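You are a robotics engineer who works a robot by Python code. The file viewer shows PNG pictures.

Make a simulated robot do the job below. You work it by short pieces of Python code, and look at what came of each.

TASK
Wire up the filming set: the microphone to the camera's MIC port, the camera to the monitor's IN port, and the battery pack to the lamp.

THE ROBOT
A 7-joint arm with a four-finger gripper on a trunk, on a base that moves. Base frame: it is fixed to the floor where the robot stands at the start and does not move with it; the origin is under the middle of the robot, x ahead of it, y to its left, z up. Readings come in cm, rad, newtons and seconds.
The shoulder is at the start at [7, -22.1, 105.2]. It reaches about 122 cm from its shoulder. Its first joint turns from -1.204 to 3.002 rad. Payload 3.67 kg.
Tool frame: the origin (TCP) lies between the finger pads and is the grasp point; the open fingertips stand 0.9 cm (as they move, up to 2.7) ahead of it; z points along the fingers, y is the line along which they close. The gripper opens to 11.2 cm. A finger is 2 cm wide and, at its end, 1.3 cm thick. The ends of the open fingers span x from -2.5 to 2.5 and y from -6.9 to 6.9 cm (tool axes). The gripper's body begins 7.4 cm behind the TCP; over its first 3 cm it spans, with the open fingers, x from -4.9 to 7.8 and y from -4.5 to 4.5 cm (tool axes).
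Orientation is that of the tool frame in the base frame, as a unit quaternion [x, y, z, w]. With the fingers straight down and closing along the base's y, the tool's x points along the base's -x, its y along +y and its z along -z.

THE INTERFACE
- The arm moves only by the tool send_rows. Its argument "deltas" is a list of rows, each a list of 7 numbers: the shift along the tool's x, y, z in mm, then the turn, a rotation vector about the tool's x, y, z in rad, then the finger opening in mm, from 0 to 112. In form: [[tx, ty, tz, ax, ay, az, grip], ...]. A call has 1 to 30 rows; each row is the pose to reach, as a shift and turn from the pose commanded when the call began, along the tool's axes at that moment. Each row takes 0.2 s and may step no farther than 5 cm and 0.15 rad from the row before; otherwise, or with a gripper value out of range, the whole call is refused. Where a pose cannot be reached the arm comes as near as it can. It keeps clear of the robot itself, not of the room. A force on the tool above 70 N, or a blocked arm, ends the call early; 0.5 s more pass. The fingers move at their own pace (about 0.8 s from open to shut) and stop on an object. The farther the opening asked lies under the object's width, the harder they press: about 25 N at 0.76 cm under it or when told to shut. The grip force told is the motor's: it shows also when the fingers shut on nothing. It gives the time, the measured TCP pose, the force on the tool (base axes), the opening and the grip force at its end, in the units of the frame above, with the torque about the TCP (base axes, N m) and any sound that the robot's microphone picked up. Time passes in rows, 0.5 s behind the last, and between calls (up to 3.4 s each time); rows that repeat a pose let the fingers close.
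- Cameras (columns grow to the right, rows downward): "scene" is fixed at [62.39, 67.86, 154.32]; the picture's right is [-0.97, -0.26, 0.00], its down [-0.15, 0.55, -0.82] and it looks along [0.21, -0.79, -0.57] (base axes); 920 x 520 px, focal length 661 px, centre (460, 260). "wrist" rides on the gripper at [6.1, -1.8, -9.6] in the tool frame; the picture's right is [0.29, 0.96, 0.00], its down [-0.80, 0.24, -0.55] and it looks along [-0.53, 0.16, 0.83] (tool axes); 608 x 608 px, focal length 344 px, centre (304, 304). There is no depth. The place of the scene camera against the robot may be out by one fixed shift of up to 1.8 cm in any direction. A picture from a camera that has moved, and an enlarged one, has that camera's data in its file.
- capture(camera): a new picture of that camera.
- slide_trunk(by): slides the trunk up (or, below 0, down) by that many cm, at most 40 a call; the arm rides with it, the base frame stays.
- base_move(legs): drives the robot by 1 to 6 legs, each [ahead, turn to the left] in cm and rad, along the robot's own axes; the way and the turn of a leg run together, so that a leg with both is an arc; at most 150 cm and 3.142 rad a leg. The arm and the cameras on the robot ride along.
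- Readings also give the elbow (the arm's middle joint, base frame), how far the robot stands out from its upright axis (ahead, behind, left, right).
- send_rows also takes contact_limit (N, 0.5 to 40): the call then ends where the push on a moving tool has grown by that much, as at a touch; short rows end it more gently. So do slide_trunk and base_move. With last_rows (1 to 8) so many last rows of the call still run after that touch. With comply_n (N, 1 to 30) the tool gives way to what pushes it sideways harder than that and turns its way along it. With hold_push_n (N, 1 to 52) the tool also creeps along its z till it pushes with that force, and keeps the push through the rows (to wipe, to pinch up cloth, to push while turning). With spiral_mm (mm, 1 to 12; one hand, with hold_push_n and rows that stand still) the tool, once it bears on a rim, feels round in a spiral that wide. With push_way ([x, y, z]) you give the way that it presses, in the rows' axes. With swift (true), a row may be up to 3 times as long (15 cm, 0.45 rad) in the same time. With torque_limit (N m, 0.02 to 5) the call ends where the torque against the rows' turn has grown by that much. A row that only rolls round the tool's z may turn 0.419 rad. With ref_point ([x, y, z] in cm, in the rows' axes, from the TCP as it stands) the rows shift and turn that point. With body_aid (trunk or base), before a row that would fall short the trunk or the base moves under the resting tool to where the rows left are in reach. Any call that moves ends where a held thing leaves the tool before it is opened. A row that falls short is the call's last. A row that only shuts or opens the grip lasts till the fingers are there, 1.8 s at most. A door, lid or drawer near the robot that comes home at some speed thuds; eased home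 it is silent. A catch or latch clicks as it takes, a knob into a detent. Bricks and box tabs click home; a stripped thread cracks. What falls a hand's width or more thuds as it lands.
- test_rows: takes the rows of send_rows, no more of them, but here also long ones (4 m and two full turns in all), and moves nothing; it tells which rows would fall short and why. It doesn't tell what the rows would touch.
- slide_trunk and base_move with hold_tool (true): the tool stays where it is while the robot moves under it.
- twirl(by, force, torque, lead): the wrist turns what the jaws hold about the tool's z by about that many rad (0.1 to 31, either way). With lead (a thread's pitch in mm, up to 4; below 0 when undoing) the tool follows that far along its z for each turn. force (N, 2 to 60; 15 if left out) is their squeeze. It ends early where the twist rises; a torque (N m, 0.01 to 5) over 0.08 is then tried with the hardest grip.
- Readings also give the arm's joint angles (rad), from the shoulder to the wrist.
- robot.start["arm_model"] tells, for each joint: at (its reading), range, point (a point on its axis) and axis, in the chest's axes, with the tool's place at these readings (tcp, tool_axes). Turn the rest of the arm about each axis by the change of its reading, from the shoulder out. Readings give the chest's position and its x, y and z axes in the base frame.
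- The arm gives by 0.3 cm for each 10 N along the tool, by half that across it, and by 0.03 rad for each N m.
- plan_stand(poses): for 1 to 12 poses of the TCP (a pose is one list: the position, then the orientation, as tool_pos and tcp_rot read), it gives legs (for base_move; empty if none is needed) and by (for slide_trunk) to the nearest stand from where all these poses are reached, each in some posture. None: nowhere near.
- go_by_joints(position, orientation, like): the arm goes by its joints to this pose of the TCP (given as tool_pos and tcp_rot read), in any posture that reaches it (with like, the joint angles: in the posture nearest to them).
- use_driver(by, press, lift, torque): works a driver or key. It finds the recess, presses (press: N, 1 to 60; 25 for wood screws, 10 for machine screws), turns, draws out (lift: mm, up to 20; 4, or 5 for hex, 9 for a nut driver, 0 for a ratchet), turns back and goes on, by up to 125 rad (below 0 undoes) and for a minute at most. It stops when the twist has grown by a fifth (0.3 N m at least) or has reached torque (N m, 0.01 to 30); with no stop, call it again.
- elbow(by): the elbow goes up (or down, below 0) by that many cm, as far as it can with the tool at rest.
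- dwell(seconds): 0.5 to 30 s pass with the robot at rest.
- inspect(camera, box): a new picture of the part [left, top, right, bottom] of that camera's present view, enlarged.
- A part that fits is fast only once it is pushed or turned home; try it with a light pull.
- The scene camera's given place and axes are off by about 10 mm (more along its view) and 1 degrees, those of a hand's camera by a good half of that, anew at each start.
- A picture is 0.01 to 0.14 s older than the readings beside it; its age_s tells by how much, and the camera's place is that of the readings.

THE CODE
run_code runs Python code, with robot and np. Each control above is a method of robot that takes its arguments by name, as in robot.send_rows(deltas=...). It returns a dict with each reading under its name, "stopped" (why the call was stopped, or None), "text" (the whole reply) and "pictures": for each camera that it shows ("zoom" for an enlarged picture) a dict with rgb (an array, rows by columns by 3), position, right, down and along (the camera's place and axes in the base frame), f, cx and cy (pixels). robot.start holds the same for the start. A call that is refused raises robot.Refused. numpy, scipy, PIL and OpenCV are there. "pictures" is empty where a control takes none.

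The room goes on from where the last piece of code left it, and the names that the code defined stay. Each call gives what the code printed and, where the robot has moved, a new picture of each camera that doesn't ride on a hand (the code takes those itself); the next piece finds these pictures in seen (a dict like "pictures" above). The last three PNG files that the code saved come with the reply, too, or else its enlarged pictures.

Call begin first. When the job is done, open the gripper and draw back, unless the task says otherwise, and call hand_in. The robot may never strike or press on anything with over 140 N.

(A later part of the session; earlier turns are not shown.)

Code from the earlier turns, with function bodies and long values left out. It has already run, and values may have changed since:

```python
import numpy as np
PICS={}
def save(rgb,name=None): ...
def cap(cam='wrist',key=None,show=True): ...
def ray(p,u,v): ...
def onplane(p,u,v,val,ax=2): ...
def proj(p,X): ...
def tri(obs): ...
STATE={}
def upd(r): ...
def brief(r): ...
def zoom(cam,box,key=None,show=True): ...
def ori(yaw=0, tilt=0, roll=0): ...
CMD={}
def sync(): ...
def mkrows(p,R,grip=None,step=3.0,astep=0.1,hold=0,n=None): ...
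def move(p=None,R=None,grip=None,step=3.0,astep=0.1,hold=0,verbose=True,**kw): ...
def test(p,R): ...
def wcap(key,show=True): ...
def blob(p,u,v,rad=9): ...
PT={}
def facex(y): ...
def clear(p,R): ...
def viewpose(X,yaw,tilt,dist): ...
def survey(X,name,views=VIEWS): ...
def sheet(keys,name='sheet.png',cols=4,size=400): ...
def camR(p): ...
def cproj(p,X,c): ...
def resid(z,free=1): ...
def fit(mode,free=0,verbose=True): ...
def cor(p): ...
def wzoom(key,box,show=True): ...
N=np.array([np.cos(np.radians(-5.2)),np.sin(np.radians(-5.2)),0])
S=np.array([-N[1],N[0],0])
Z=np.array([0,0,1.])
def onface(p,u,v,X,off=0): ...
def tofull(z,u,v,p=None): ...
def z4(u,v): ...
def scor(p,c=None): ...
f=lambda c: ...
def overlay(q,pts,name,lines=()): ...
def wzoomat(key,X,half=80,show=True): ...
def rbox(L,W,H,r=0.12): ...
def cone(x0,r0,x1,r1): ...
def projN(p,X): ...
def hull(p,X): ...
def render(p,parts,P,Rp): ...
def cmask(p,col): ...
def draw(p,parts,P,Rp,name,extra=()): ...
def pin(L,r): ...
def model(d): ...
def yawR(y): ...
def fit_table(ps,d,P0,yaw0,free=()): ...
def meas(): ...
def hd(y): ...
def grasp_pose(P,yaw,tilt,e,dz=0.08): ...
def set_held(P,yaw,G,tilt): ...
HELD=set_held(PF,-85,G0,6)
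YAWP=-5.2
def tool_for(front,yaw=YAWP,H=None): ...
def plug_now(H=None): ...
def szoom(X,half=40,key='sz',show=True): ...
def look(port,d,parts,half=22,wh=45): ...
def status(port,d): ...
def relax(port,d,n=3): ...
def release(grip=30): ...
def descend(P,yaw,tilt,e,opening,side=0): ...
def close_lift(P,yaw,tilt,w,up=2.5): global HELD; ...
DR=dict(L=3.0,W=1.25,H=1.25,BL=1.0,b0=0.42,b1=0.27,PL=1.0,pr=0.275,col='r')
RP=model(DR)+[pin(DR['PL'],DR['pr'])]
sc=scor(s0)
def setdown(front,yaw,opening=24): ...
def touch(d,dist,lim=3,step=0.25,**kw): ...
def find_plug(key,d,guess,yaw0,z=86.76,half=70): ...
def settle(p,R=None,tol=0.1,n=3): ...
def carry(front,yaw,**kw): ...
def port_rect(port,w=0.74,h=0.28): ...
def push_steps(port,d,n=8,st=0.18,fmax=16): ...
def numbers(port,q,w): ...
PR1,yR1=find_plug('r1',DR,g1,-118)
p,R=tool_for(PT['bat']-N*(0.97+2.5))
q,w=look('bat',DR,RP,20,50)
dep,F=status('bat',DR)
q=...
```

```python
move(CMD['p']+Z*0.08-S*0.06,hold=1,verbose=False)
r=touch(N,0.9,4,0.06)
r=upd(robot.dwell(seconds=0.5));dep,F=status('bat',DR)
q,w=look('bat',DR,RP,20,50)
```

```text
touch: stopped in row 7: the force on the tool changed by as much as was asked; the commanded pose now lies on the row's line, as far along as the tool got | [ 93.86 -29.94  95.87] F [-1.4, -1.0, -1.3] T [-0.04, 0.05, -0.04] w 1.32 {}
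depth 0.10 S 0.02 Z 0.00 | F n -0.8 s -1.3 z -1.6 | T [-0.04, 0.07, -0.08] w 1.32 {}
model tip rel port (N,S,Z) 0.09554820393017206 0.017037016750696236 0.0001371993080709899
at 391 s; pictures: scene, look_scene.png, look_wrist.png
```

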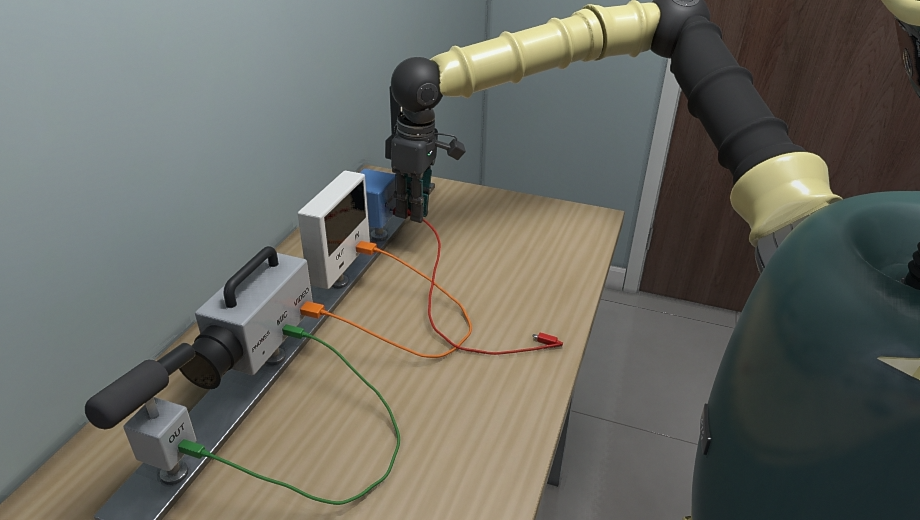

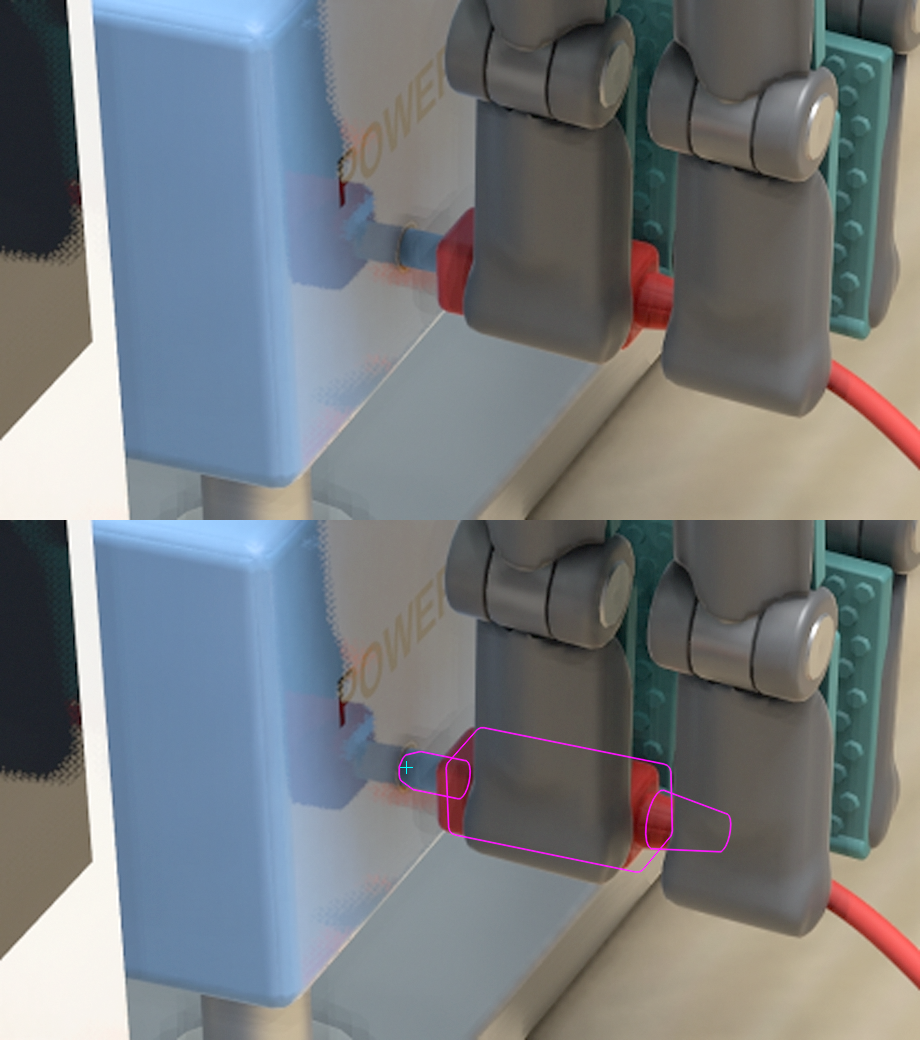

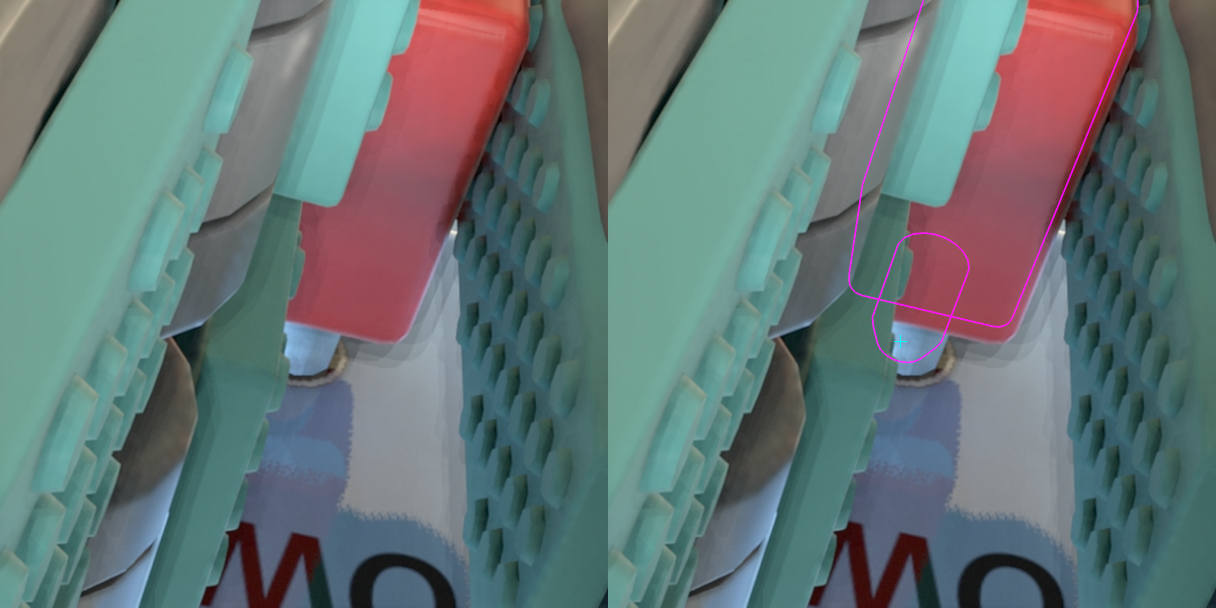

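```python
snap=push_steps('bat',DR,10,0.18,16)
dep,F=status('bat',DR)
q=szoom(PT['bat']-N*1.0,20,'sz')
if snap and dep>0.7:
    relax('bat',DR,3);release(30)
    move(CMD['p']-N*4+Z*2,grip=60,hold=2)
    wzoomat('wz',PT['bat']-N*1.5,55)
```

```text
depth 0.08 S 0.01 Z -0.05 | F n -3.9 s 0.2 z -1.1 | T [-0.01, 0.12, 0.03] w 1.32 {}
depth 0.23 S -0.04 Z -0.01 | F n -5.4 s -2.0 z -1.6 | T [-0.05, 0.18, -0.14] w 1.32 {}
depth 0.31 S 0.04 Z -0.09 | F n -8.6 s 0.5 z -1.5 | T [0.03, 0.26, 0.02] w 1.32 {}
depth 0.56 S 0.02 Z -0.06 | F n -9.1 s 0.3 z -1.5 | T [0.01, 0.28, -0.01] w 1.32 {}
depth 0.68 S -0.01 Z -0.09 | F n -9.1 s 0.9 z -1.1 | T [0.03, 0.28, 0.03] w 1.32 {'heard': 'snap'}
depth 0.84 S 0.10 Z 0.00 | F n -10.3 s 0.7 z -1.7 | T [0.06, 0.3, 0.03] w 1.32 {}
depth 0.79 S 0.05 Z -0.04 | F n -14.4 s -1.0 z 0.3 | T [-0.03, 0.37, -0.02] w 1.32 {}
depth 0.78 S 0.01 Z -0.02 | F n -21.6 s -1.4 z 2.1 | T [0.05, 0.48, -0.02] w 1.32 {}
depth 0.78 S 0.01 Z -0.02 | F n -21.6 s -1.4 z 2.1 | T [0.05, 0.48, -0.02] w 1.32 {}
depth 0.80 S 0.01 Z -0.12 | F n -3.6 s 1.8 z -0.5 | T [0.11, 0.11, 0.14] w 1.32 {}
depth 0.80 S -0.01 Z -0.11 | F n -0.0 s 2.7 z -1.7 | T [0.08, 0.09, 0.09] w 1.32 {}
depth 0.84 S 0.01 Z 0.07 | F n 0.3 s -0.2 z 0.8 | T [0.0, 0.01, 0.01] w 1.32 {}
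at [ 94.67 -30.18  95.67] err [ 0.014 -0.044 -0.148] aerr [-0.001 -0.004 -0.003] F [-0.03, 0.13, 0.3] T [-0.01, -0.01, 0.02] w 2.98 0.1
at [ 90.21 -29.54 101.28] err [ 0.036  0.188 -0.038] aerr [ 0.001 -0.004 -0.003] F [-0.07, -0.05, 0.24] T [0.0, 0.02, 0.01] w 2.98 0.1
at [ 86.34 -29.26 103.2 ] err [ 0.149  0.105 -0.118] aerr [ 0.001 -0.006 -0.003] F [-0.14, 0.11, 0.3] T [-0.04, 0.02, -0.02] w 5.98 0.0
at 408 s; pictures: scene, p093.png, wzz.png
```

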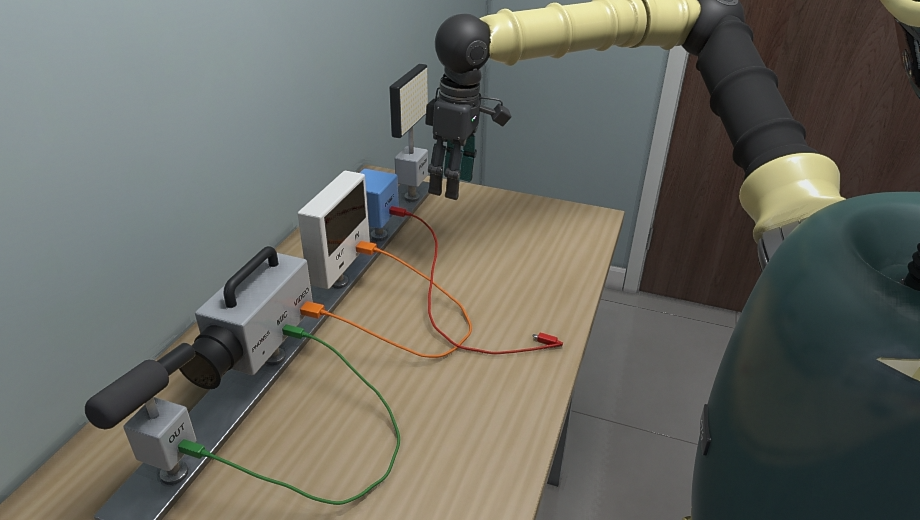

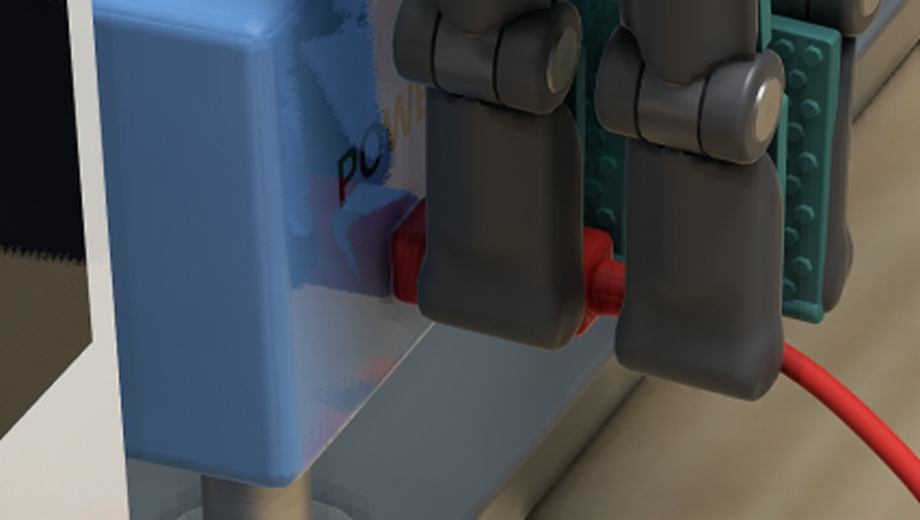

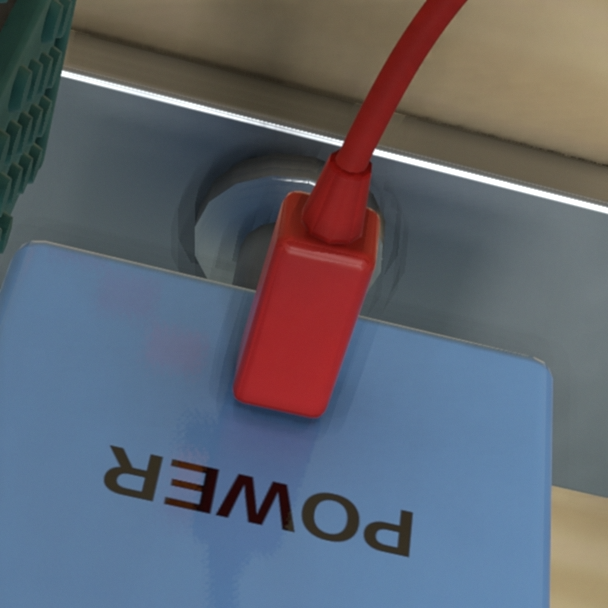

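```python
r=upd(robot.base_move(legs=[[-11,0]]));brief(r);print(r['robot x, y, heading']);sync()
g=onplane(sc,546,339,86.8);print(g)
p,R=viewpose(g,-10,-10,20);print(p,test(p,R))
move(p+[0,0,2],R,grip=70);move(p,R,hold=4);settle(p,R)
wzoomat('rl1',g,100);save(PICS['rl1']['rgb']);zoom('scene',[490,310,596,370]);
```

```text
{'stopped': None, 'time_s': 409.5, 'tool_pos': [75.32, -29.52, 103.2], 'tcp_rot': [0.048, 0.998, -0.001, 0.037], 'wrist_force': [-0.6, -0.3, 0.3], 'torque': [0.0, -0.01, 0.02], 'width': 5.98, 'grip_force': 0.0, 'joint angles': [2.552, 1.138, 0.82, 2.03, -1.225, -1.52, 0.84]}
[14.0, 8.98, -0.006]
[ 66.032 -10.432  86.8  ]
[ 62.627 -11.221  94.548] every row is in reach
at [ 62.68 -11.17  96.44] err [ 0.053  0.051 -0.108] aerr [-0.003 -0.003  0.002] F [-0.2, -0.1, 0.3] T [0.03, -0.01, 0.04] w 6.98 0.0
at [ 62.72 -11.05  94.53] err [ 0.093  0.171 -0.018] aerr [-0.001 -0.002  0.002] F [0.07, 0.07, -0.44] T [0.0, -0.02, -0.02] w 6.98 0.1
settled [ 62.48 -11.23  94.5 ] err [-0.079  0.039  0.001] aerr [-0.001 -0.002  0.002]
at 414 s; pictures: scene, rl1z.png, p096.png, p097.png
```

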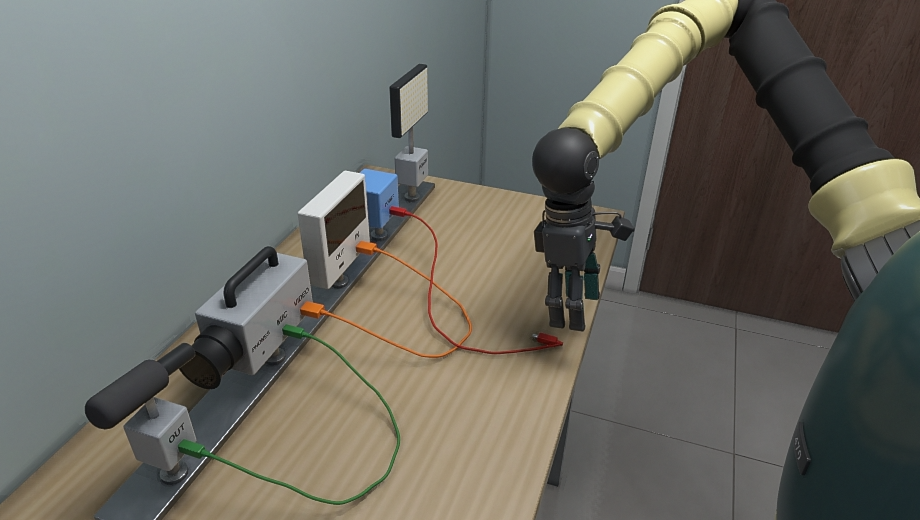

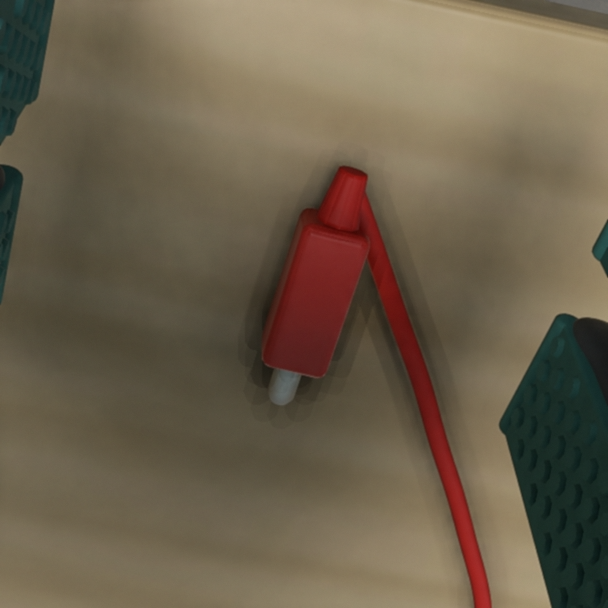

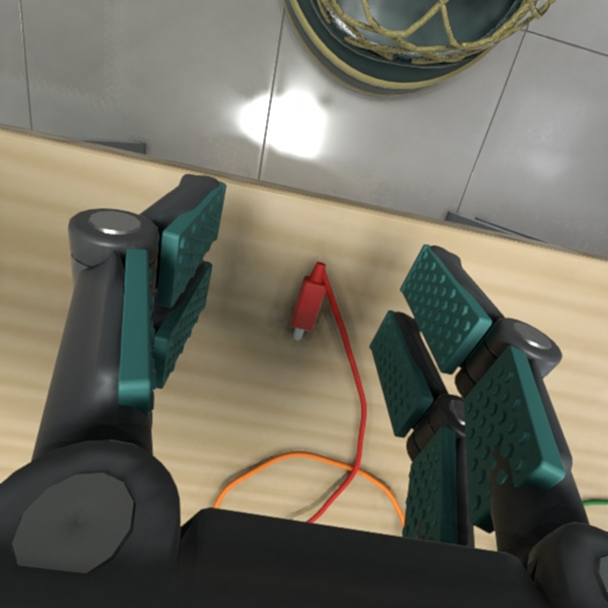

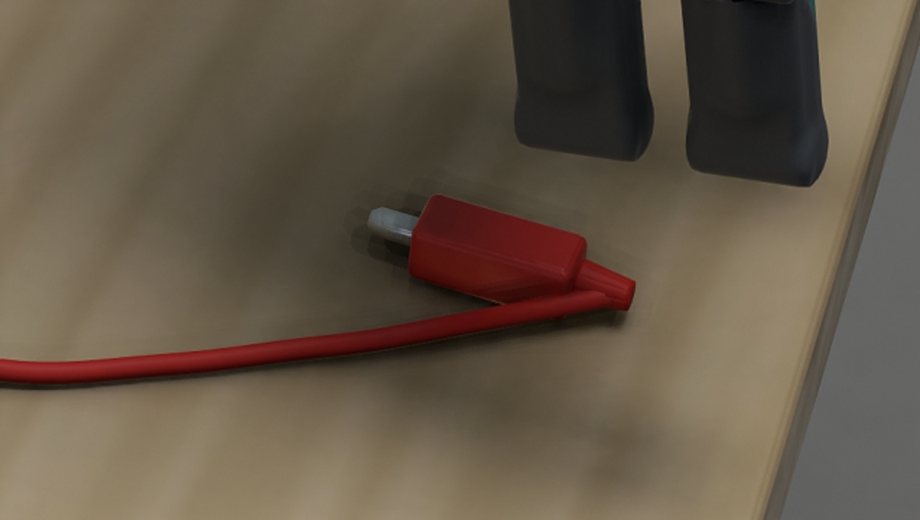

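```python
q=cor('rl1');m=cmask(q,'r')
pts=[]
for v in range(320,450,12):
    uu=np.nonzero(m[v,330:400])[0]
    if len(uu): pts.append(onplane(q,330+uu.mean()+.5,v+.5,86.4))
pts=np.array(pts);print(pts)
qz=cor('rl1z');print('boot',onplane(qz,353,172,86.75),'tip',onplane(qz,281,402,86.9))
```

```text
[[66.875 -8.249 86.4  ]
 [67.657 -7.842 86.4  ]
 [68.472 -7.483 86.4  ]
 [69.314 -7.111 86.4  ]
 [70.183 -6.695 86.4  ]
 [71.089 -6.329 86.4  ]
 [72.024 -5.917 86.4  ]
 [72.999 -5.557 86.4  ]
 [74.022 -5.324 86.4  ]
 [75.094 -5.224 86.4  ]
 [76.209 -5.157 86.4  ]]
boot [63.367 -9.868 86.75 ] tip [ 68.112 -10.637  86.9  ]
at 414 s; pictures: none, as the robot has not moved
```

```python
Rc=ori(23,0);pc=np.array([71.1,-6.33,88.72])
move(pc+[0,0,4],Rc,grip=16,hold=2);move(pc+[0,0,1.8],Rc,hold=2);settle(pc+[0,0,1.8],Rc)
r=touch([0,0,-1],2.3,2.5,0.1)
wzoomat('c1',pc-Z*2.3,110)
move(CMD['p']+Z*0.02,grip=7,hold=1,verbose=False)
r=move(grip=0,hold=4)
move(CMD['p']+Z*7,step=0.8,hold=4)
zoom('scene',[440,250,640,363]);wcap('c2');
```

```text
at [70.99 -6.45 92.8 ] err [-0.11 -0.12  0.08] aerr [-0.     0.002 -0.005] F [0.87, -0.04, -0.31] T [-0.01, -0.02, 0.02] w 1.6 0.0
at [70.95 -6.49 90.55] err [-0.15 -0.16  0.03] aerr [ 0.002  0.002 -0.005] F [0.28, 0.1, -0.4] T [0.03, 0.06, 0.03] w 1.6 0.0
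settled [71.26 -6.34 90.5 ] err [ 0.075 -0.002 -0.056] aerr [ 0.002  0.002 -0.005]
touch: stopped in row 20: the force on the tool changed by as much as was asked; the commanded pose now lies on the row's line, as far along as the tool got | [71.14 -6.41 88.64] F [-0.7, 0.2, 0.6] T [-0.03, 0.0, 0.0] w 1.56 {}
at [71.14 -6.24 88.69] err [-0.035  0.092  0.03 ] aerr [ 0.002  0.002 -0.007] F [-0.15, -0.19, 0.12] T [0.0, 0.03, 0.01] w 0.35 25.0
at [70.95 -6.21 95.72] err [-0.225  0.122  0.06 ] aerr [ 0.002  0.    -0.003] F [-0.4, -0.19, -0.11] T [-0.01, 0.03, -0.02] w 0.35 24.4
at 427 s; pictures: scene, c1z.png, p099.png, c2.png
```

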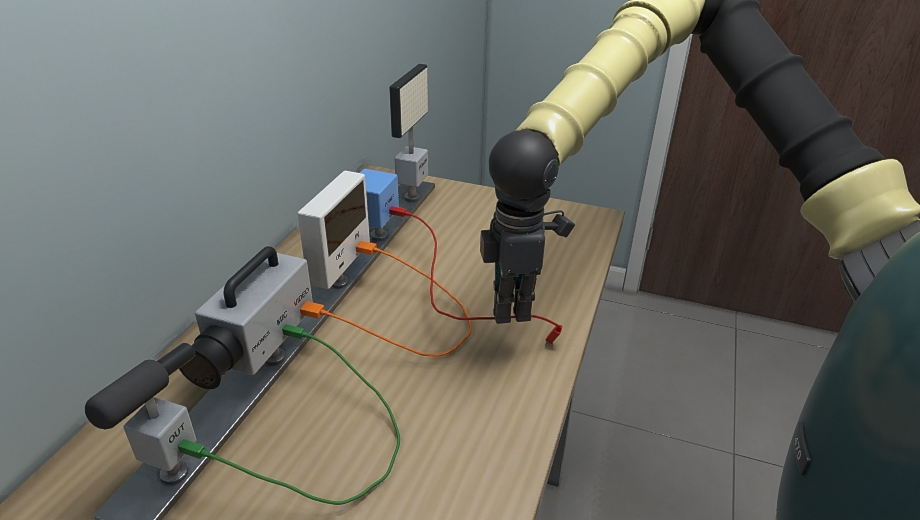

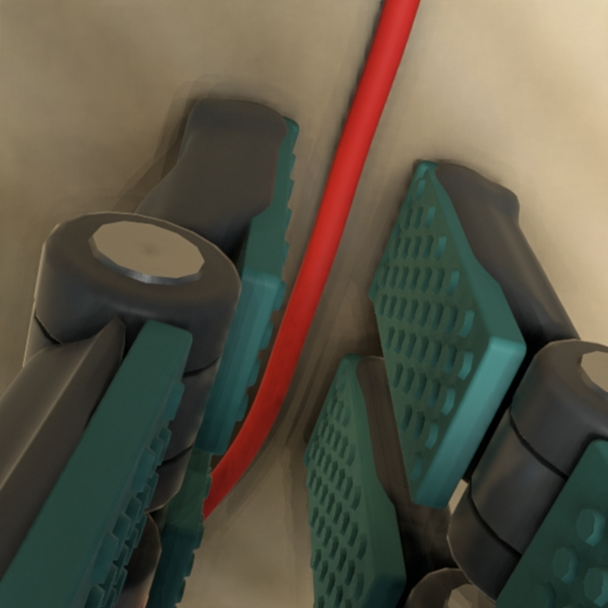

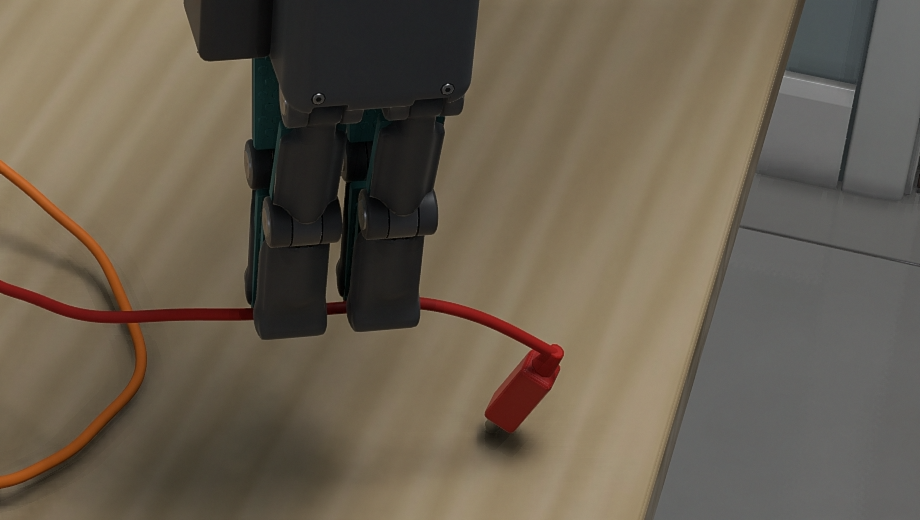

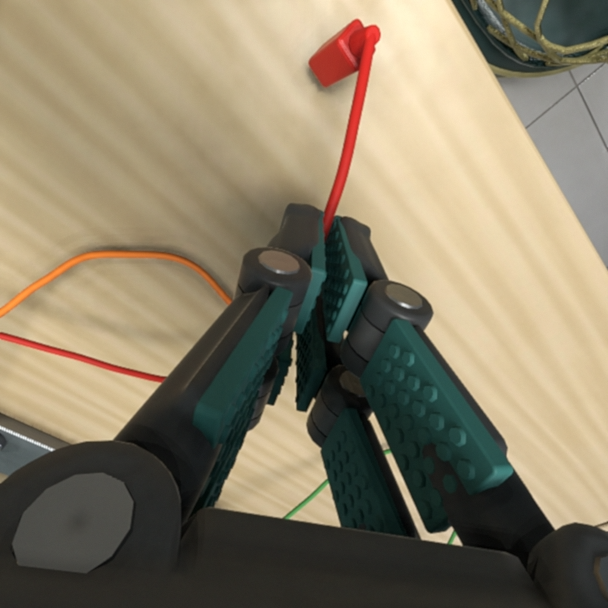

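```python
move(CMD['p']+Z*4,step=0.8,hold=2)
move([74,-20,100],ori(55,0),step=1.2,astep=0.06,verbose=False)
move([74,-36,99],ori(90,0),step=1.2,astep=0.06,hold=5)
r=upd(robot.dwell(seconds=1.0))
zoom('scene',[420,170,620,283]);wcap('c3');
```

```text
at [71.3  -6.25 99.6 ] err [ 0.125  0.082 -0.06 ] aerr [ 0.002  0.    -0.003] F [-0.13, -0.16, -0.08] T [0.02, 0.0, -0.01] w 0.35 25.1
at [ 74.03 -36.03  99.01] err [ 0.03 -0.03  0.01] aerr [-0.007 -0.004 -0.001] F [-0.19, -0.09, -0.15] T [0.01, -0.02, -0.02] w 0.35 24.8
at 437 s; pictures: scene, p101.png, c3.png
```

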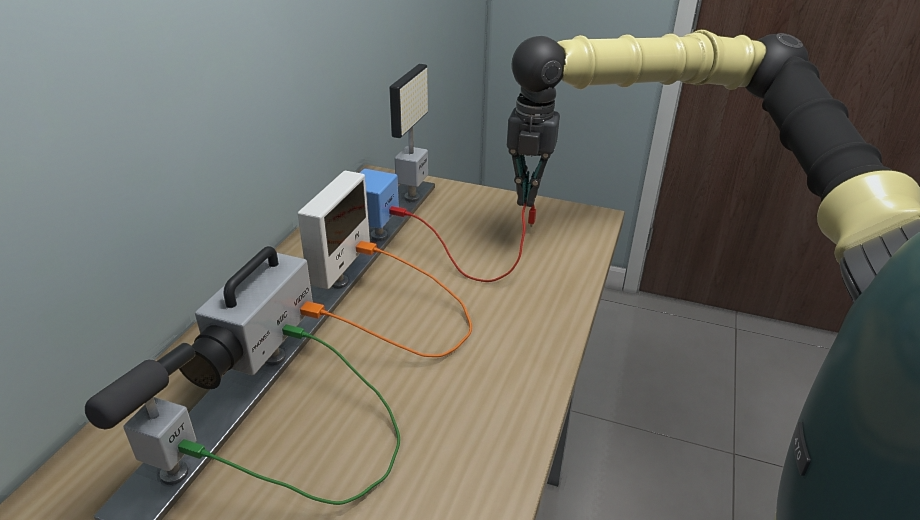

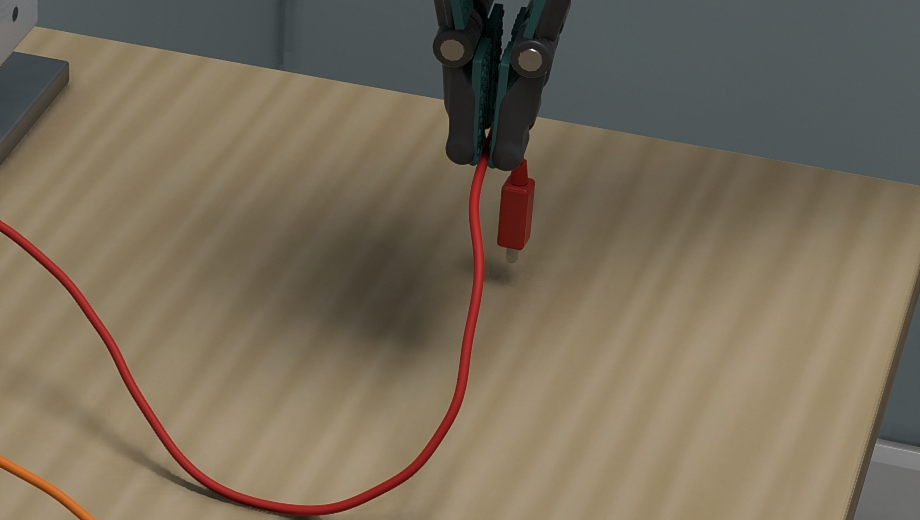

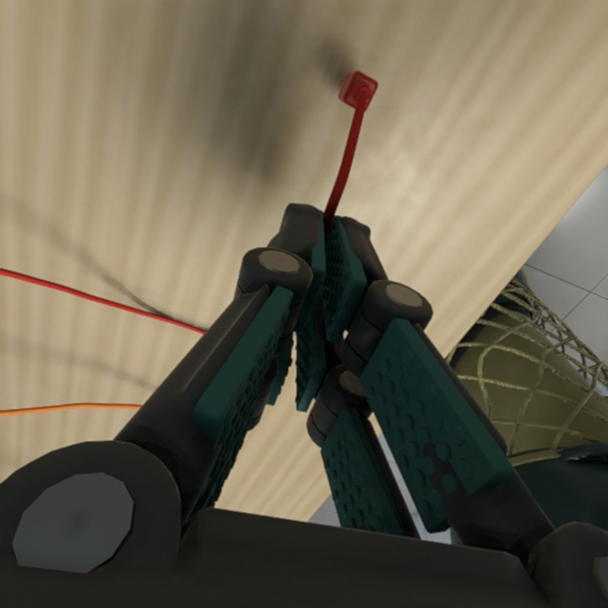

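```python
move([74,-35.5,96.8],step=0.4,verbose=False)
move([74,-33,95.3],step=0.4,verbose=False)
move([74,-30.5,92.5],step=0.4,hold=2);cap('wrist')
move([74,-28,89.5],step=0.4,hold=2)
zoom('scene',[420,190,620,303]);wcap('c4');
```

```text
at [ 73.83 -30.69  92.43] err [-0.17 -0.19 -0.07] aerr [ 0.003  0.    -0.001] F [-0.33, 0.38, 0.21] T [0.03, -0.01, 0.02] w 0.35 24.8
at [ 73.87 -27.94  89.34] err [-0.13  0.06 -0.16] aerr [ 0.003  0.    -0.001] F [0.08, -0.14, -0.51] T [-0.03, -0.02, -0.02] w 0.35 24.4
at 445 s; pictures: scene, p103.png, p104.png, c4.png
```

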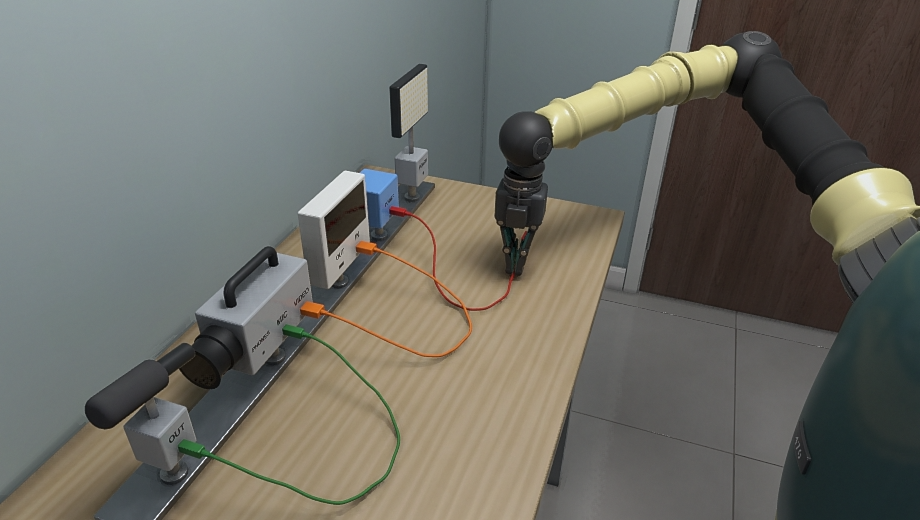

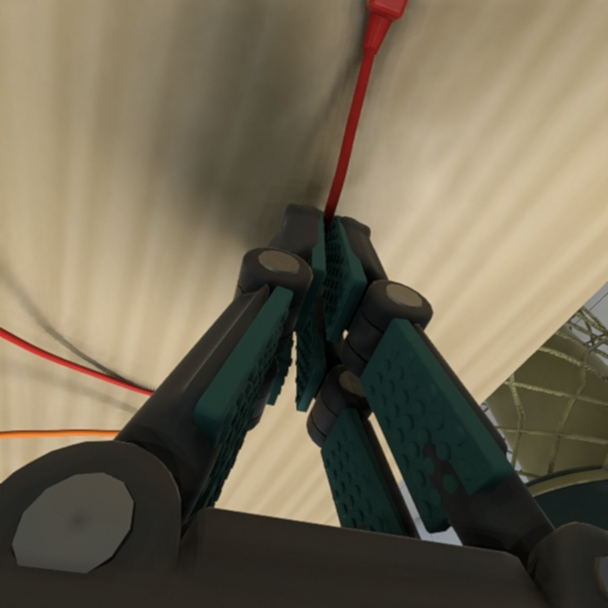

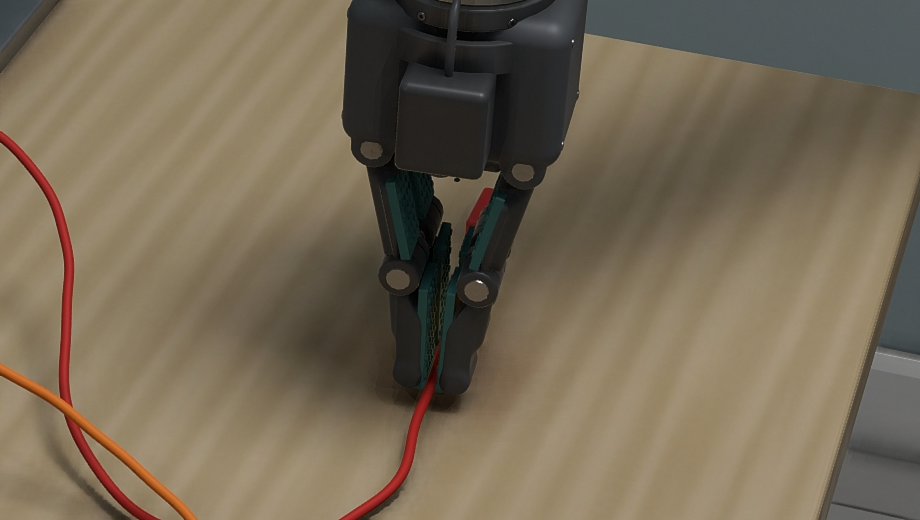

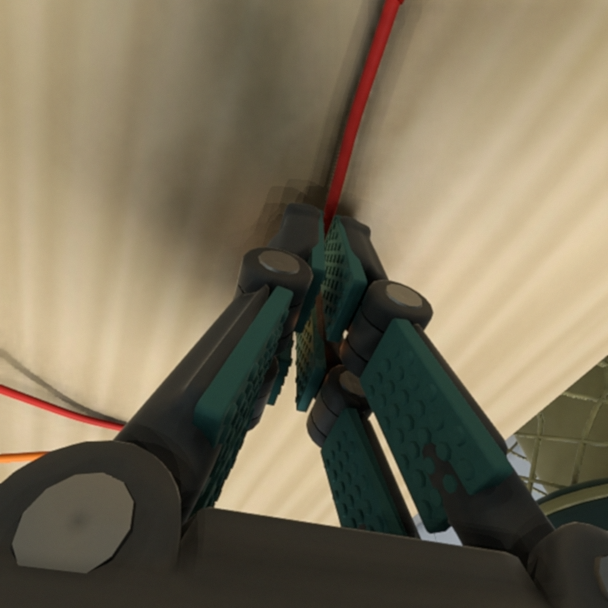

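```python
move(CMD['p']-Z*0.4,hold=1,verbose=False)
move(grip=20,hold=3)
move(CMD['p']+Z*10,grip=40,step=1.5,hold=1)
move([74,-28,100],ori(0,3),astep=0.13,grip=50)
move([74,-28,100],ori(-90,5),astep=0.13,hold=2);print(STATE['r']['joint angles'])
wcap('c5');
```

```text
at [ 73.77 -27.87  89.11] err [-0.23  0.13  0.01] aerr [ 0.004  0.001 -0.001] F [-0.1, 0.05, 0.04] T [0.0, 0.04, -0.01] w 2.04 0.1
at [ 73.99 -27.99  99.  ] err [-0.01  0.01 -0.1 ] aerr [-0.001 -0.001 -0.   ] F [-0.6, 0.2, 0.6] T [0.03, -0.02, 0.0] w 3.96 0.1
at [ 73.77 -27.98  99.95] err [-0.23  0.02 -0.05] aerr [ 0.     0.    -0.004] F [0.2, 0.8, -0.1] T [0.01, -0.02, -0.02] w 4.98 0.0
at [ 73.96 -27.98  99.82] err [-0.04  0.02 -0.18] aerr [ 0.001  0.004 -0.002] F [0.02, -0.26, 0.41] T [0.02, -0.01, 0.0] w 4.98 0.1
[2.546, 1.07, 0.756, 2.068, -1.225, -1.525, 2.367]
at 455 s; pictures: scene, c5.png
```

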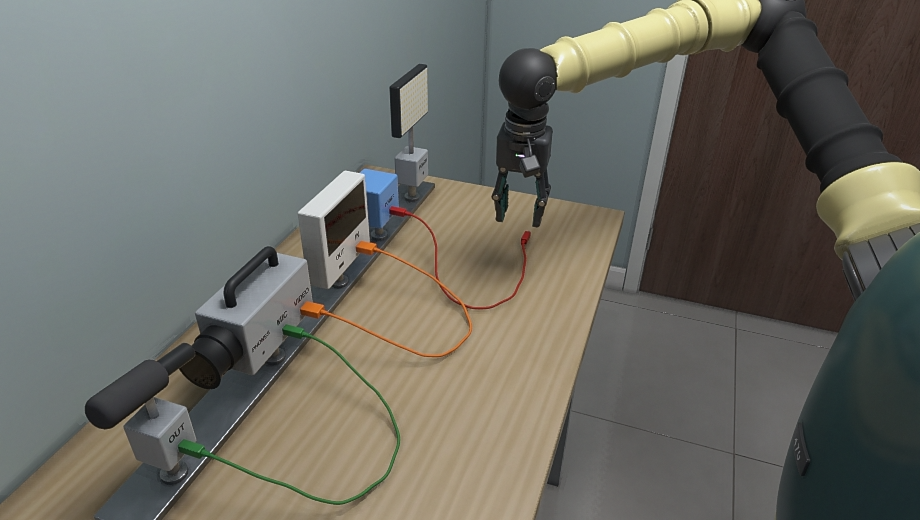

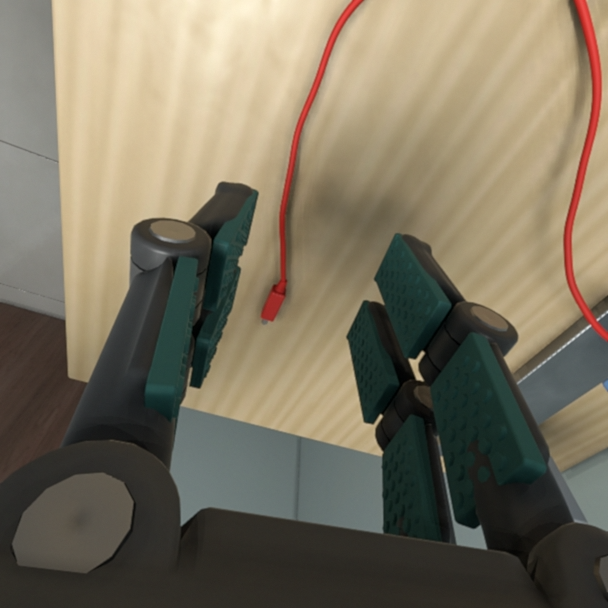

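```python
g=onplane(cor('c5'),273,305,86.9);print(g)
move([g[0],g[1]+4,94.5],ori(-90,6),hold=4)
PR2,yR2=find_plug('r2',DR,g,-90)
pg,Rg=descend(PR2,yR2,6,0.9,28)
wzoomat('r2b',PR2,110);
```

```text
[ 74.008 -38.629  86.9  ]
at [ 73.47 -34.61  94.63] err [-0.538  0.019  0.13 ] aerr [-0.    -0.003  0.   ] F [0.01, -0.61, 0.1] T [-0.04, 0.01, 0.01] w 4.98 0.0
fit [ 73.891 -40.222  86.76 ] yaw -95.5295308771118 {} cost 1088.9501634263274
at [ 73.95 -36.58  91.06] err [-0.292  0.016  0.1  ] aerr [0.001 0.002 0.004] F [0.09, 0.09, -0.09] T [-0.02, 0.04, 0.0] w 2.76 0.2
settled [ 74.23 -36.58  90.84] err [-0.031  0.013 -0.115] aerr [0.001 0.002 0.004]
touch: stopped in row 21: the force on the tool changed by as much as was asked; the commanded pose now lies on the row's line, as far along as the tool got | [ 74.36 -36.63  89.04] F [1.0, -0.5, 1.5] T [0.08, -0.06, -0.02] w 2.76 {}
rel to plan [0.159 0.013 0.03 ]
at 463 s; pictures: scene, fit.png, r2bz.png
```

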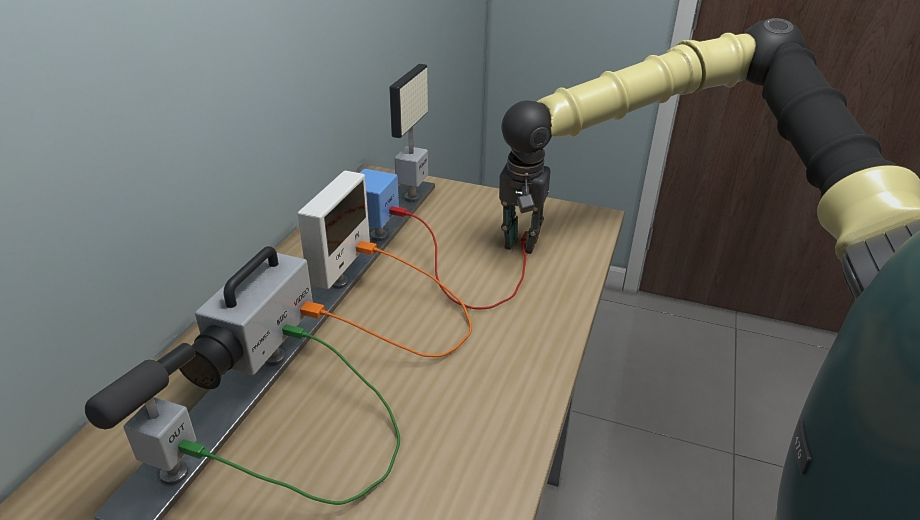

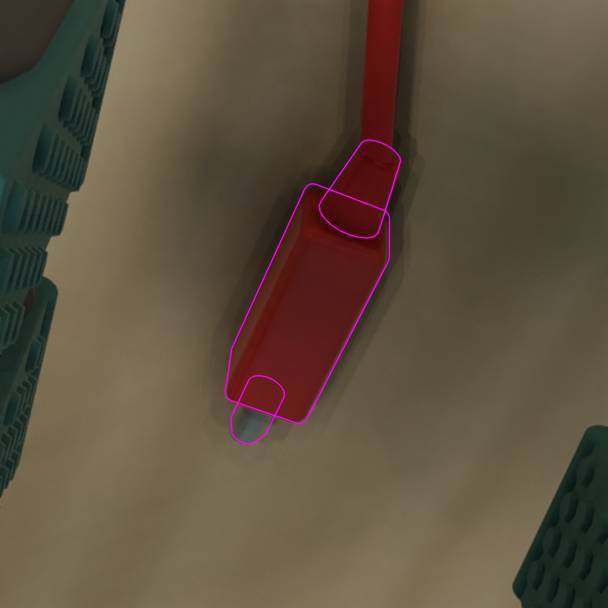

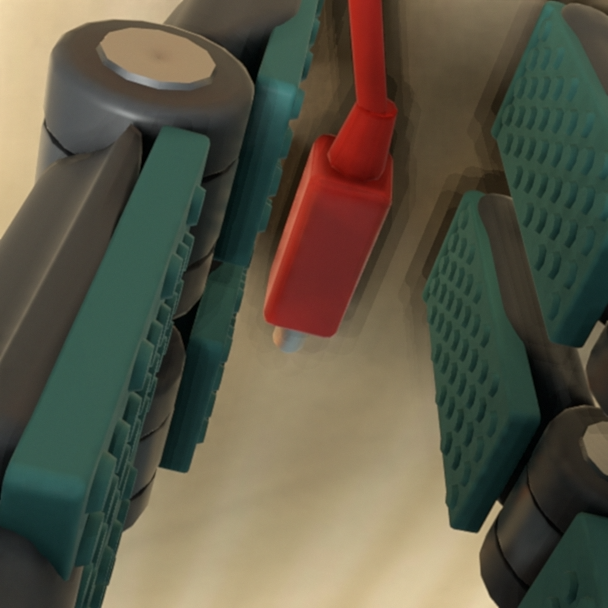

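```python
close_lift(PR2,yR2,6,13,3.0)
HELD['p']=HELD['p']+np.array([-0.08,0.06,0])
if STATE['r']['width']>1.1:
    carry([74,-48,95],-80)
    carry([80,-52,97],-35)
    carry(PT['lamp']-N*6+Z*1.5,YAWP)
    p,R=tool_for(PT['lamp']-N*(0.97+2.5));print(test(p+N*3.6,R))
    move(p,R,step=1.0,hold=3);settle(p,R)
    move(CMD['p']+N*1.9,step=0.5,hold=2,contact_limit=4);settle(p+N*1.9,R)
    q,w=look('lamp',DR,RP,18,50);numbers('lamp',q,w)
    szoom(PT['lamp']-N*2+Z*10,55)
```

```text
at [ 74.42 -36.58  88.9 ] err [ 0.21   0.003 -0.17 ] aerr [-0.002 -0.001 -0.001] F [-0.25, -0.18, 0.96] T [0.0, -0.02, -0.02] w 1.23 24.9
plug front in tool [-3.394  0.     2.571]
at [ 74.35 -36.69  91.91] err [ 0.14  -0.107 -0.16 ] aerr [ 0.001 -0.001  0.   ] F [-0.07, -0.61, -0.02] T [0.04, 0.01, -0.01] w 1.23 24.8
at [ 73.5  -44.22  97.09] err [ 0.206  0.123 -0.104] aerr [-0.003 -0.003 -0.003] F [-0.4, 0.5, -0.1] T [0.01, 0.01, 0.02] w 1.23 24.5
at [ 77.07 -49.9   98.98] err [ 0.155  0.013 -0.214] aerr [ 0.002 -0.005  0.001] F [-0.2, -0.5, -1.0] T [0.01, 0.01, -0.02] w 1.21 25.0
at [ 87.2  -45.65  97.16] err [ 0.087 -0.162 -0.171] aerr [ 0.003 -0.002 -0.003] F [0.2, -0.6, -0.1] T [0.02, -0.02, -0.01] w 1.21 24.7
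every row is in reach
at [ 89.82 -45.78  95.71] err [ 0.187 -0.062 -0.121] aerr [ 0.003 -0.002 -0.005] F [0.29, 0.18, -0.24] T [-0.02, -0.01, -0.03] w 1.21 24.5
settled [ 89.68 -45.71  95.79] err [-0.006  0.061 -0.036] aerr [ 0.002 -0.003  0.005]
at [ 91.56 -45.95  95.79] err [ 0.042 -0.121 -0.005] aerr [-0.005 -0.001  0.002] F [0.21, -0.09, 0.13] T [-0.01, 0.01, -0.04] w 1.21 24.6
settled [ 91.58 -45.79  95.93] err [0.048 0.008 0.058] aerr [ 0.004 -0.002  0.005]
model tip rel port (N,S,Z) -0.5507534308918035 0.04474492525999769 0.06403273353264183
port corners scene [[422.0, 257.0], [382.0, 301.0], [382.0, 265.0], [422.0, 221.0]] wrist [[181.0, 343.0], [364.0, 386.0], [359.0, 440.0], [171.0, 397.0]]
scene [array([-66., -12.]), array([-27.,  30.]), array([ -1., -64.])]
wrist [array([-30.,  80.]), array([124.,  28.]), array([-13., 102.])]
at 478 s; pictures: scene, look_scene.png, look_wrist.png, p111.png
```

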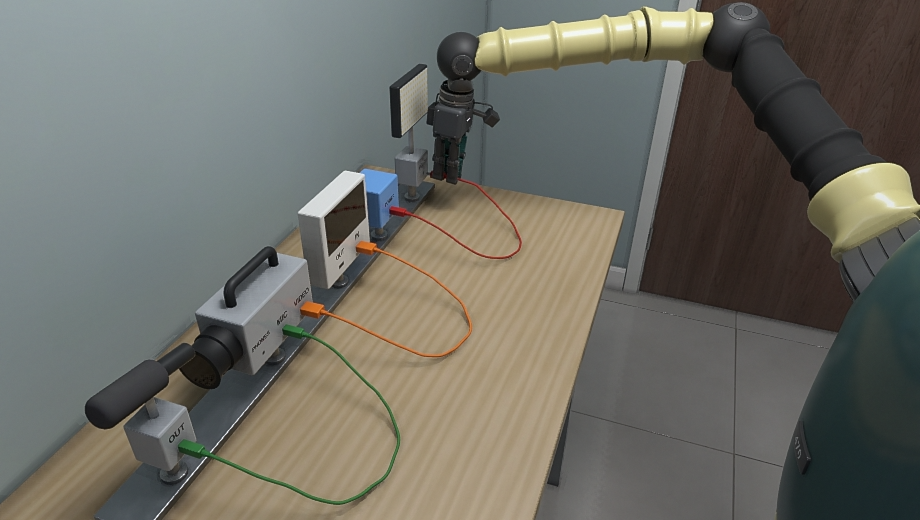

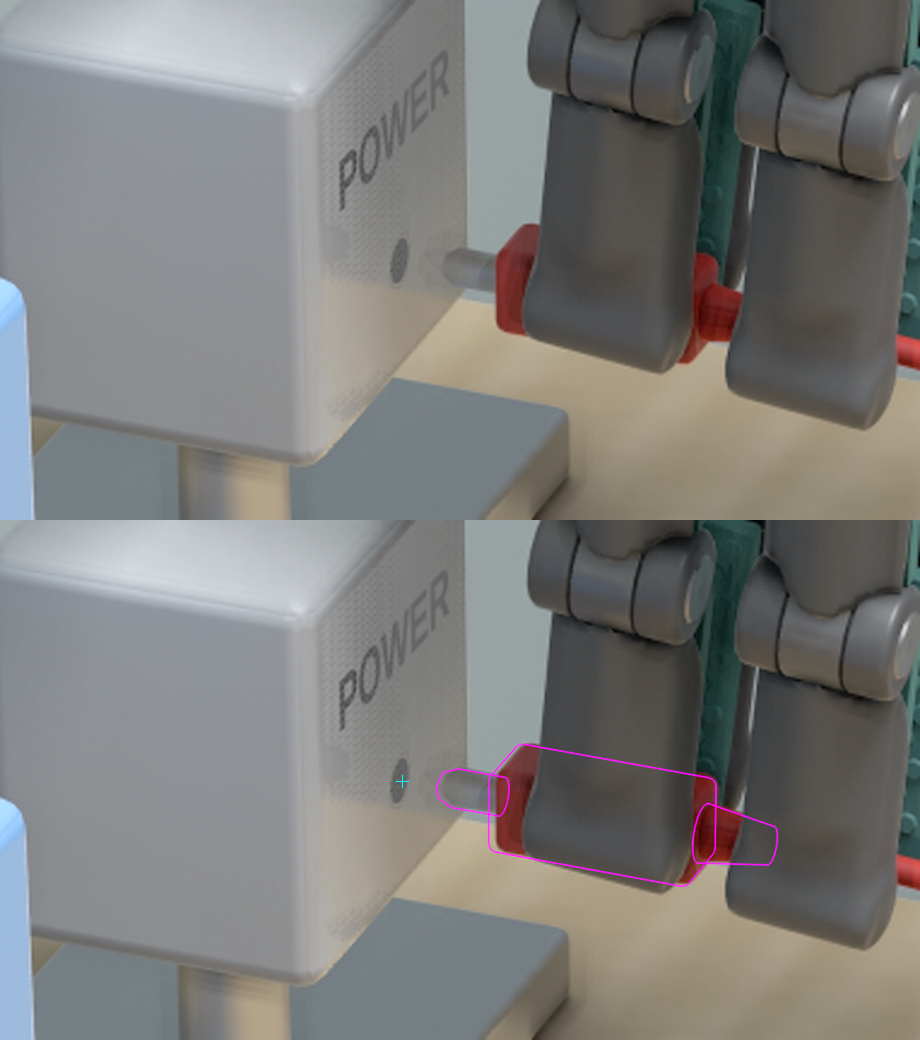

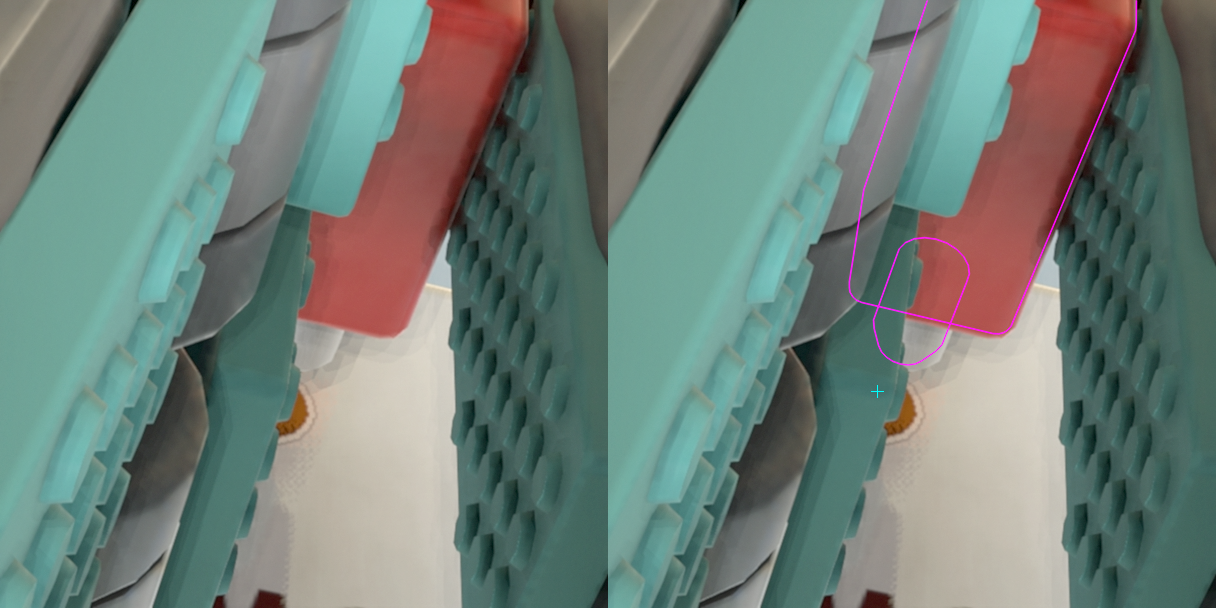

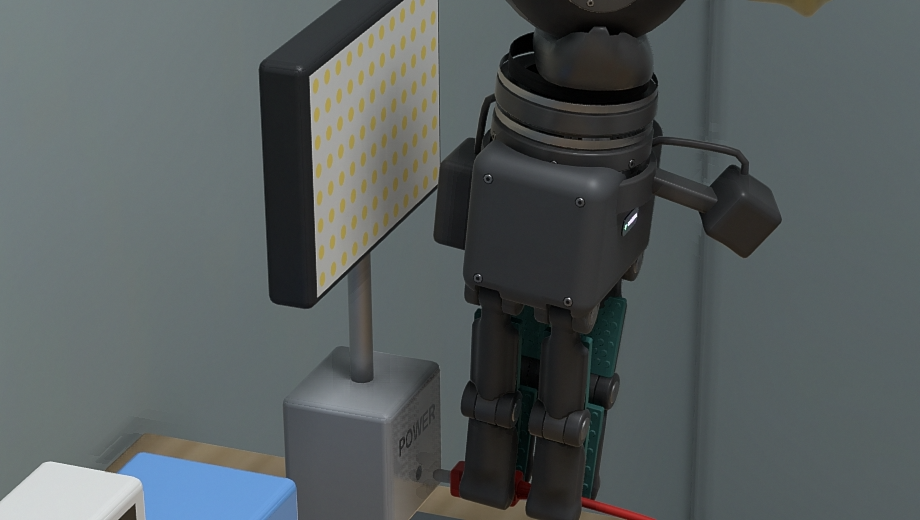

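```python
r=touch(N,1.3,4,0.06)
r=upd(robot.dwell(seconds=0.5));dep,F=status('lamp',DR)
q,w=look('lamp',DR,RP,18,50)
```

```text
touch: stopped in row 20: the force on the tool changed by as much as was asked; the commanded pose now lies on the row's line, as far along as the tool got | [ 92.46 -45.97  95.68] F [-1.0, -1.5, 0.9] T [-0.04, -0.02, -0.09] w 1.21 {}
depth 0.36 S -0.04 Z -0.13 | F n -0.7 s -2.2 z 1.7 | T [-0.1, -0.12, -0.16] w 1.21 {}
model tip rel port (N,S,Z) 0.3601113713350268 -0.03599027290686728 -0.1346539784990739
at 483 s; pictures: scene, look_scene.png, look_wrist.png
```

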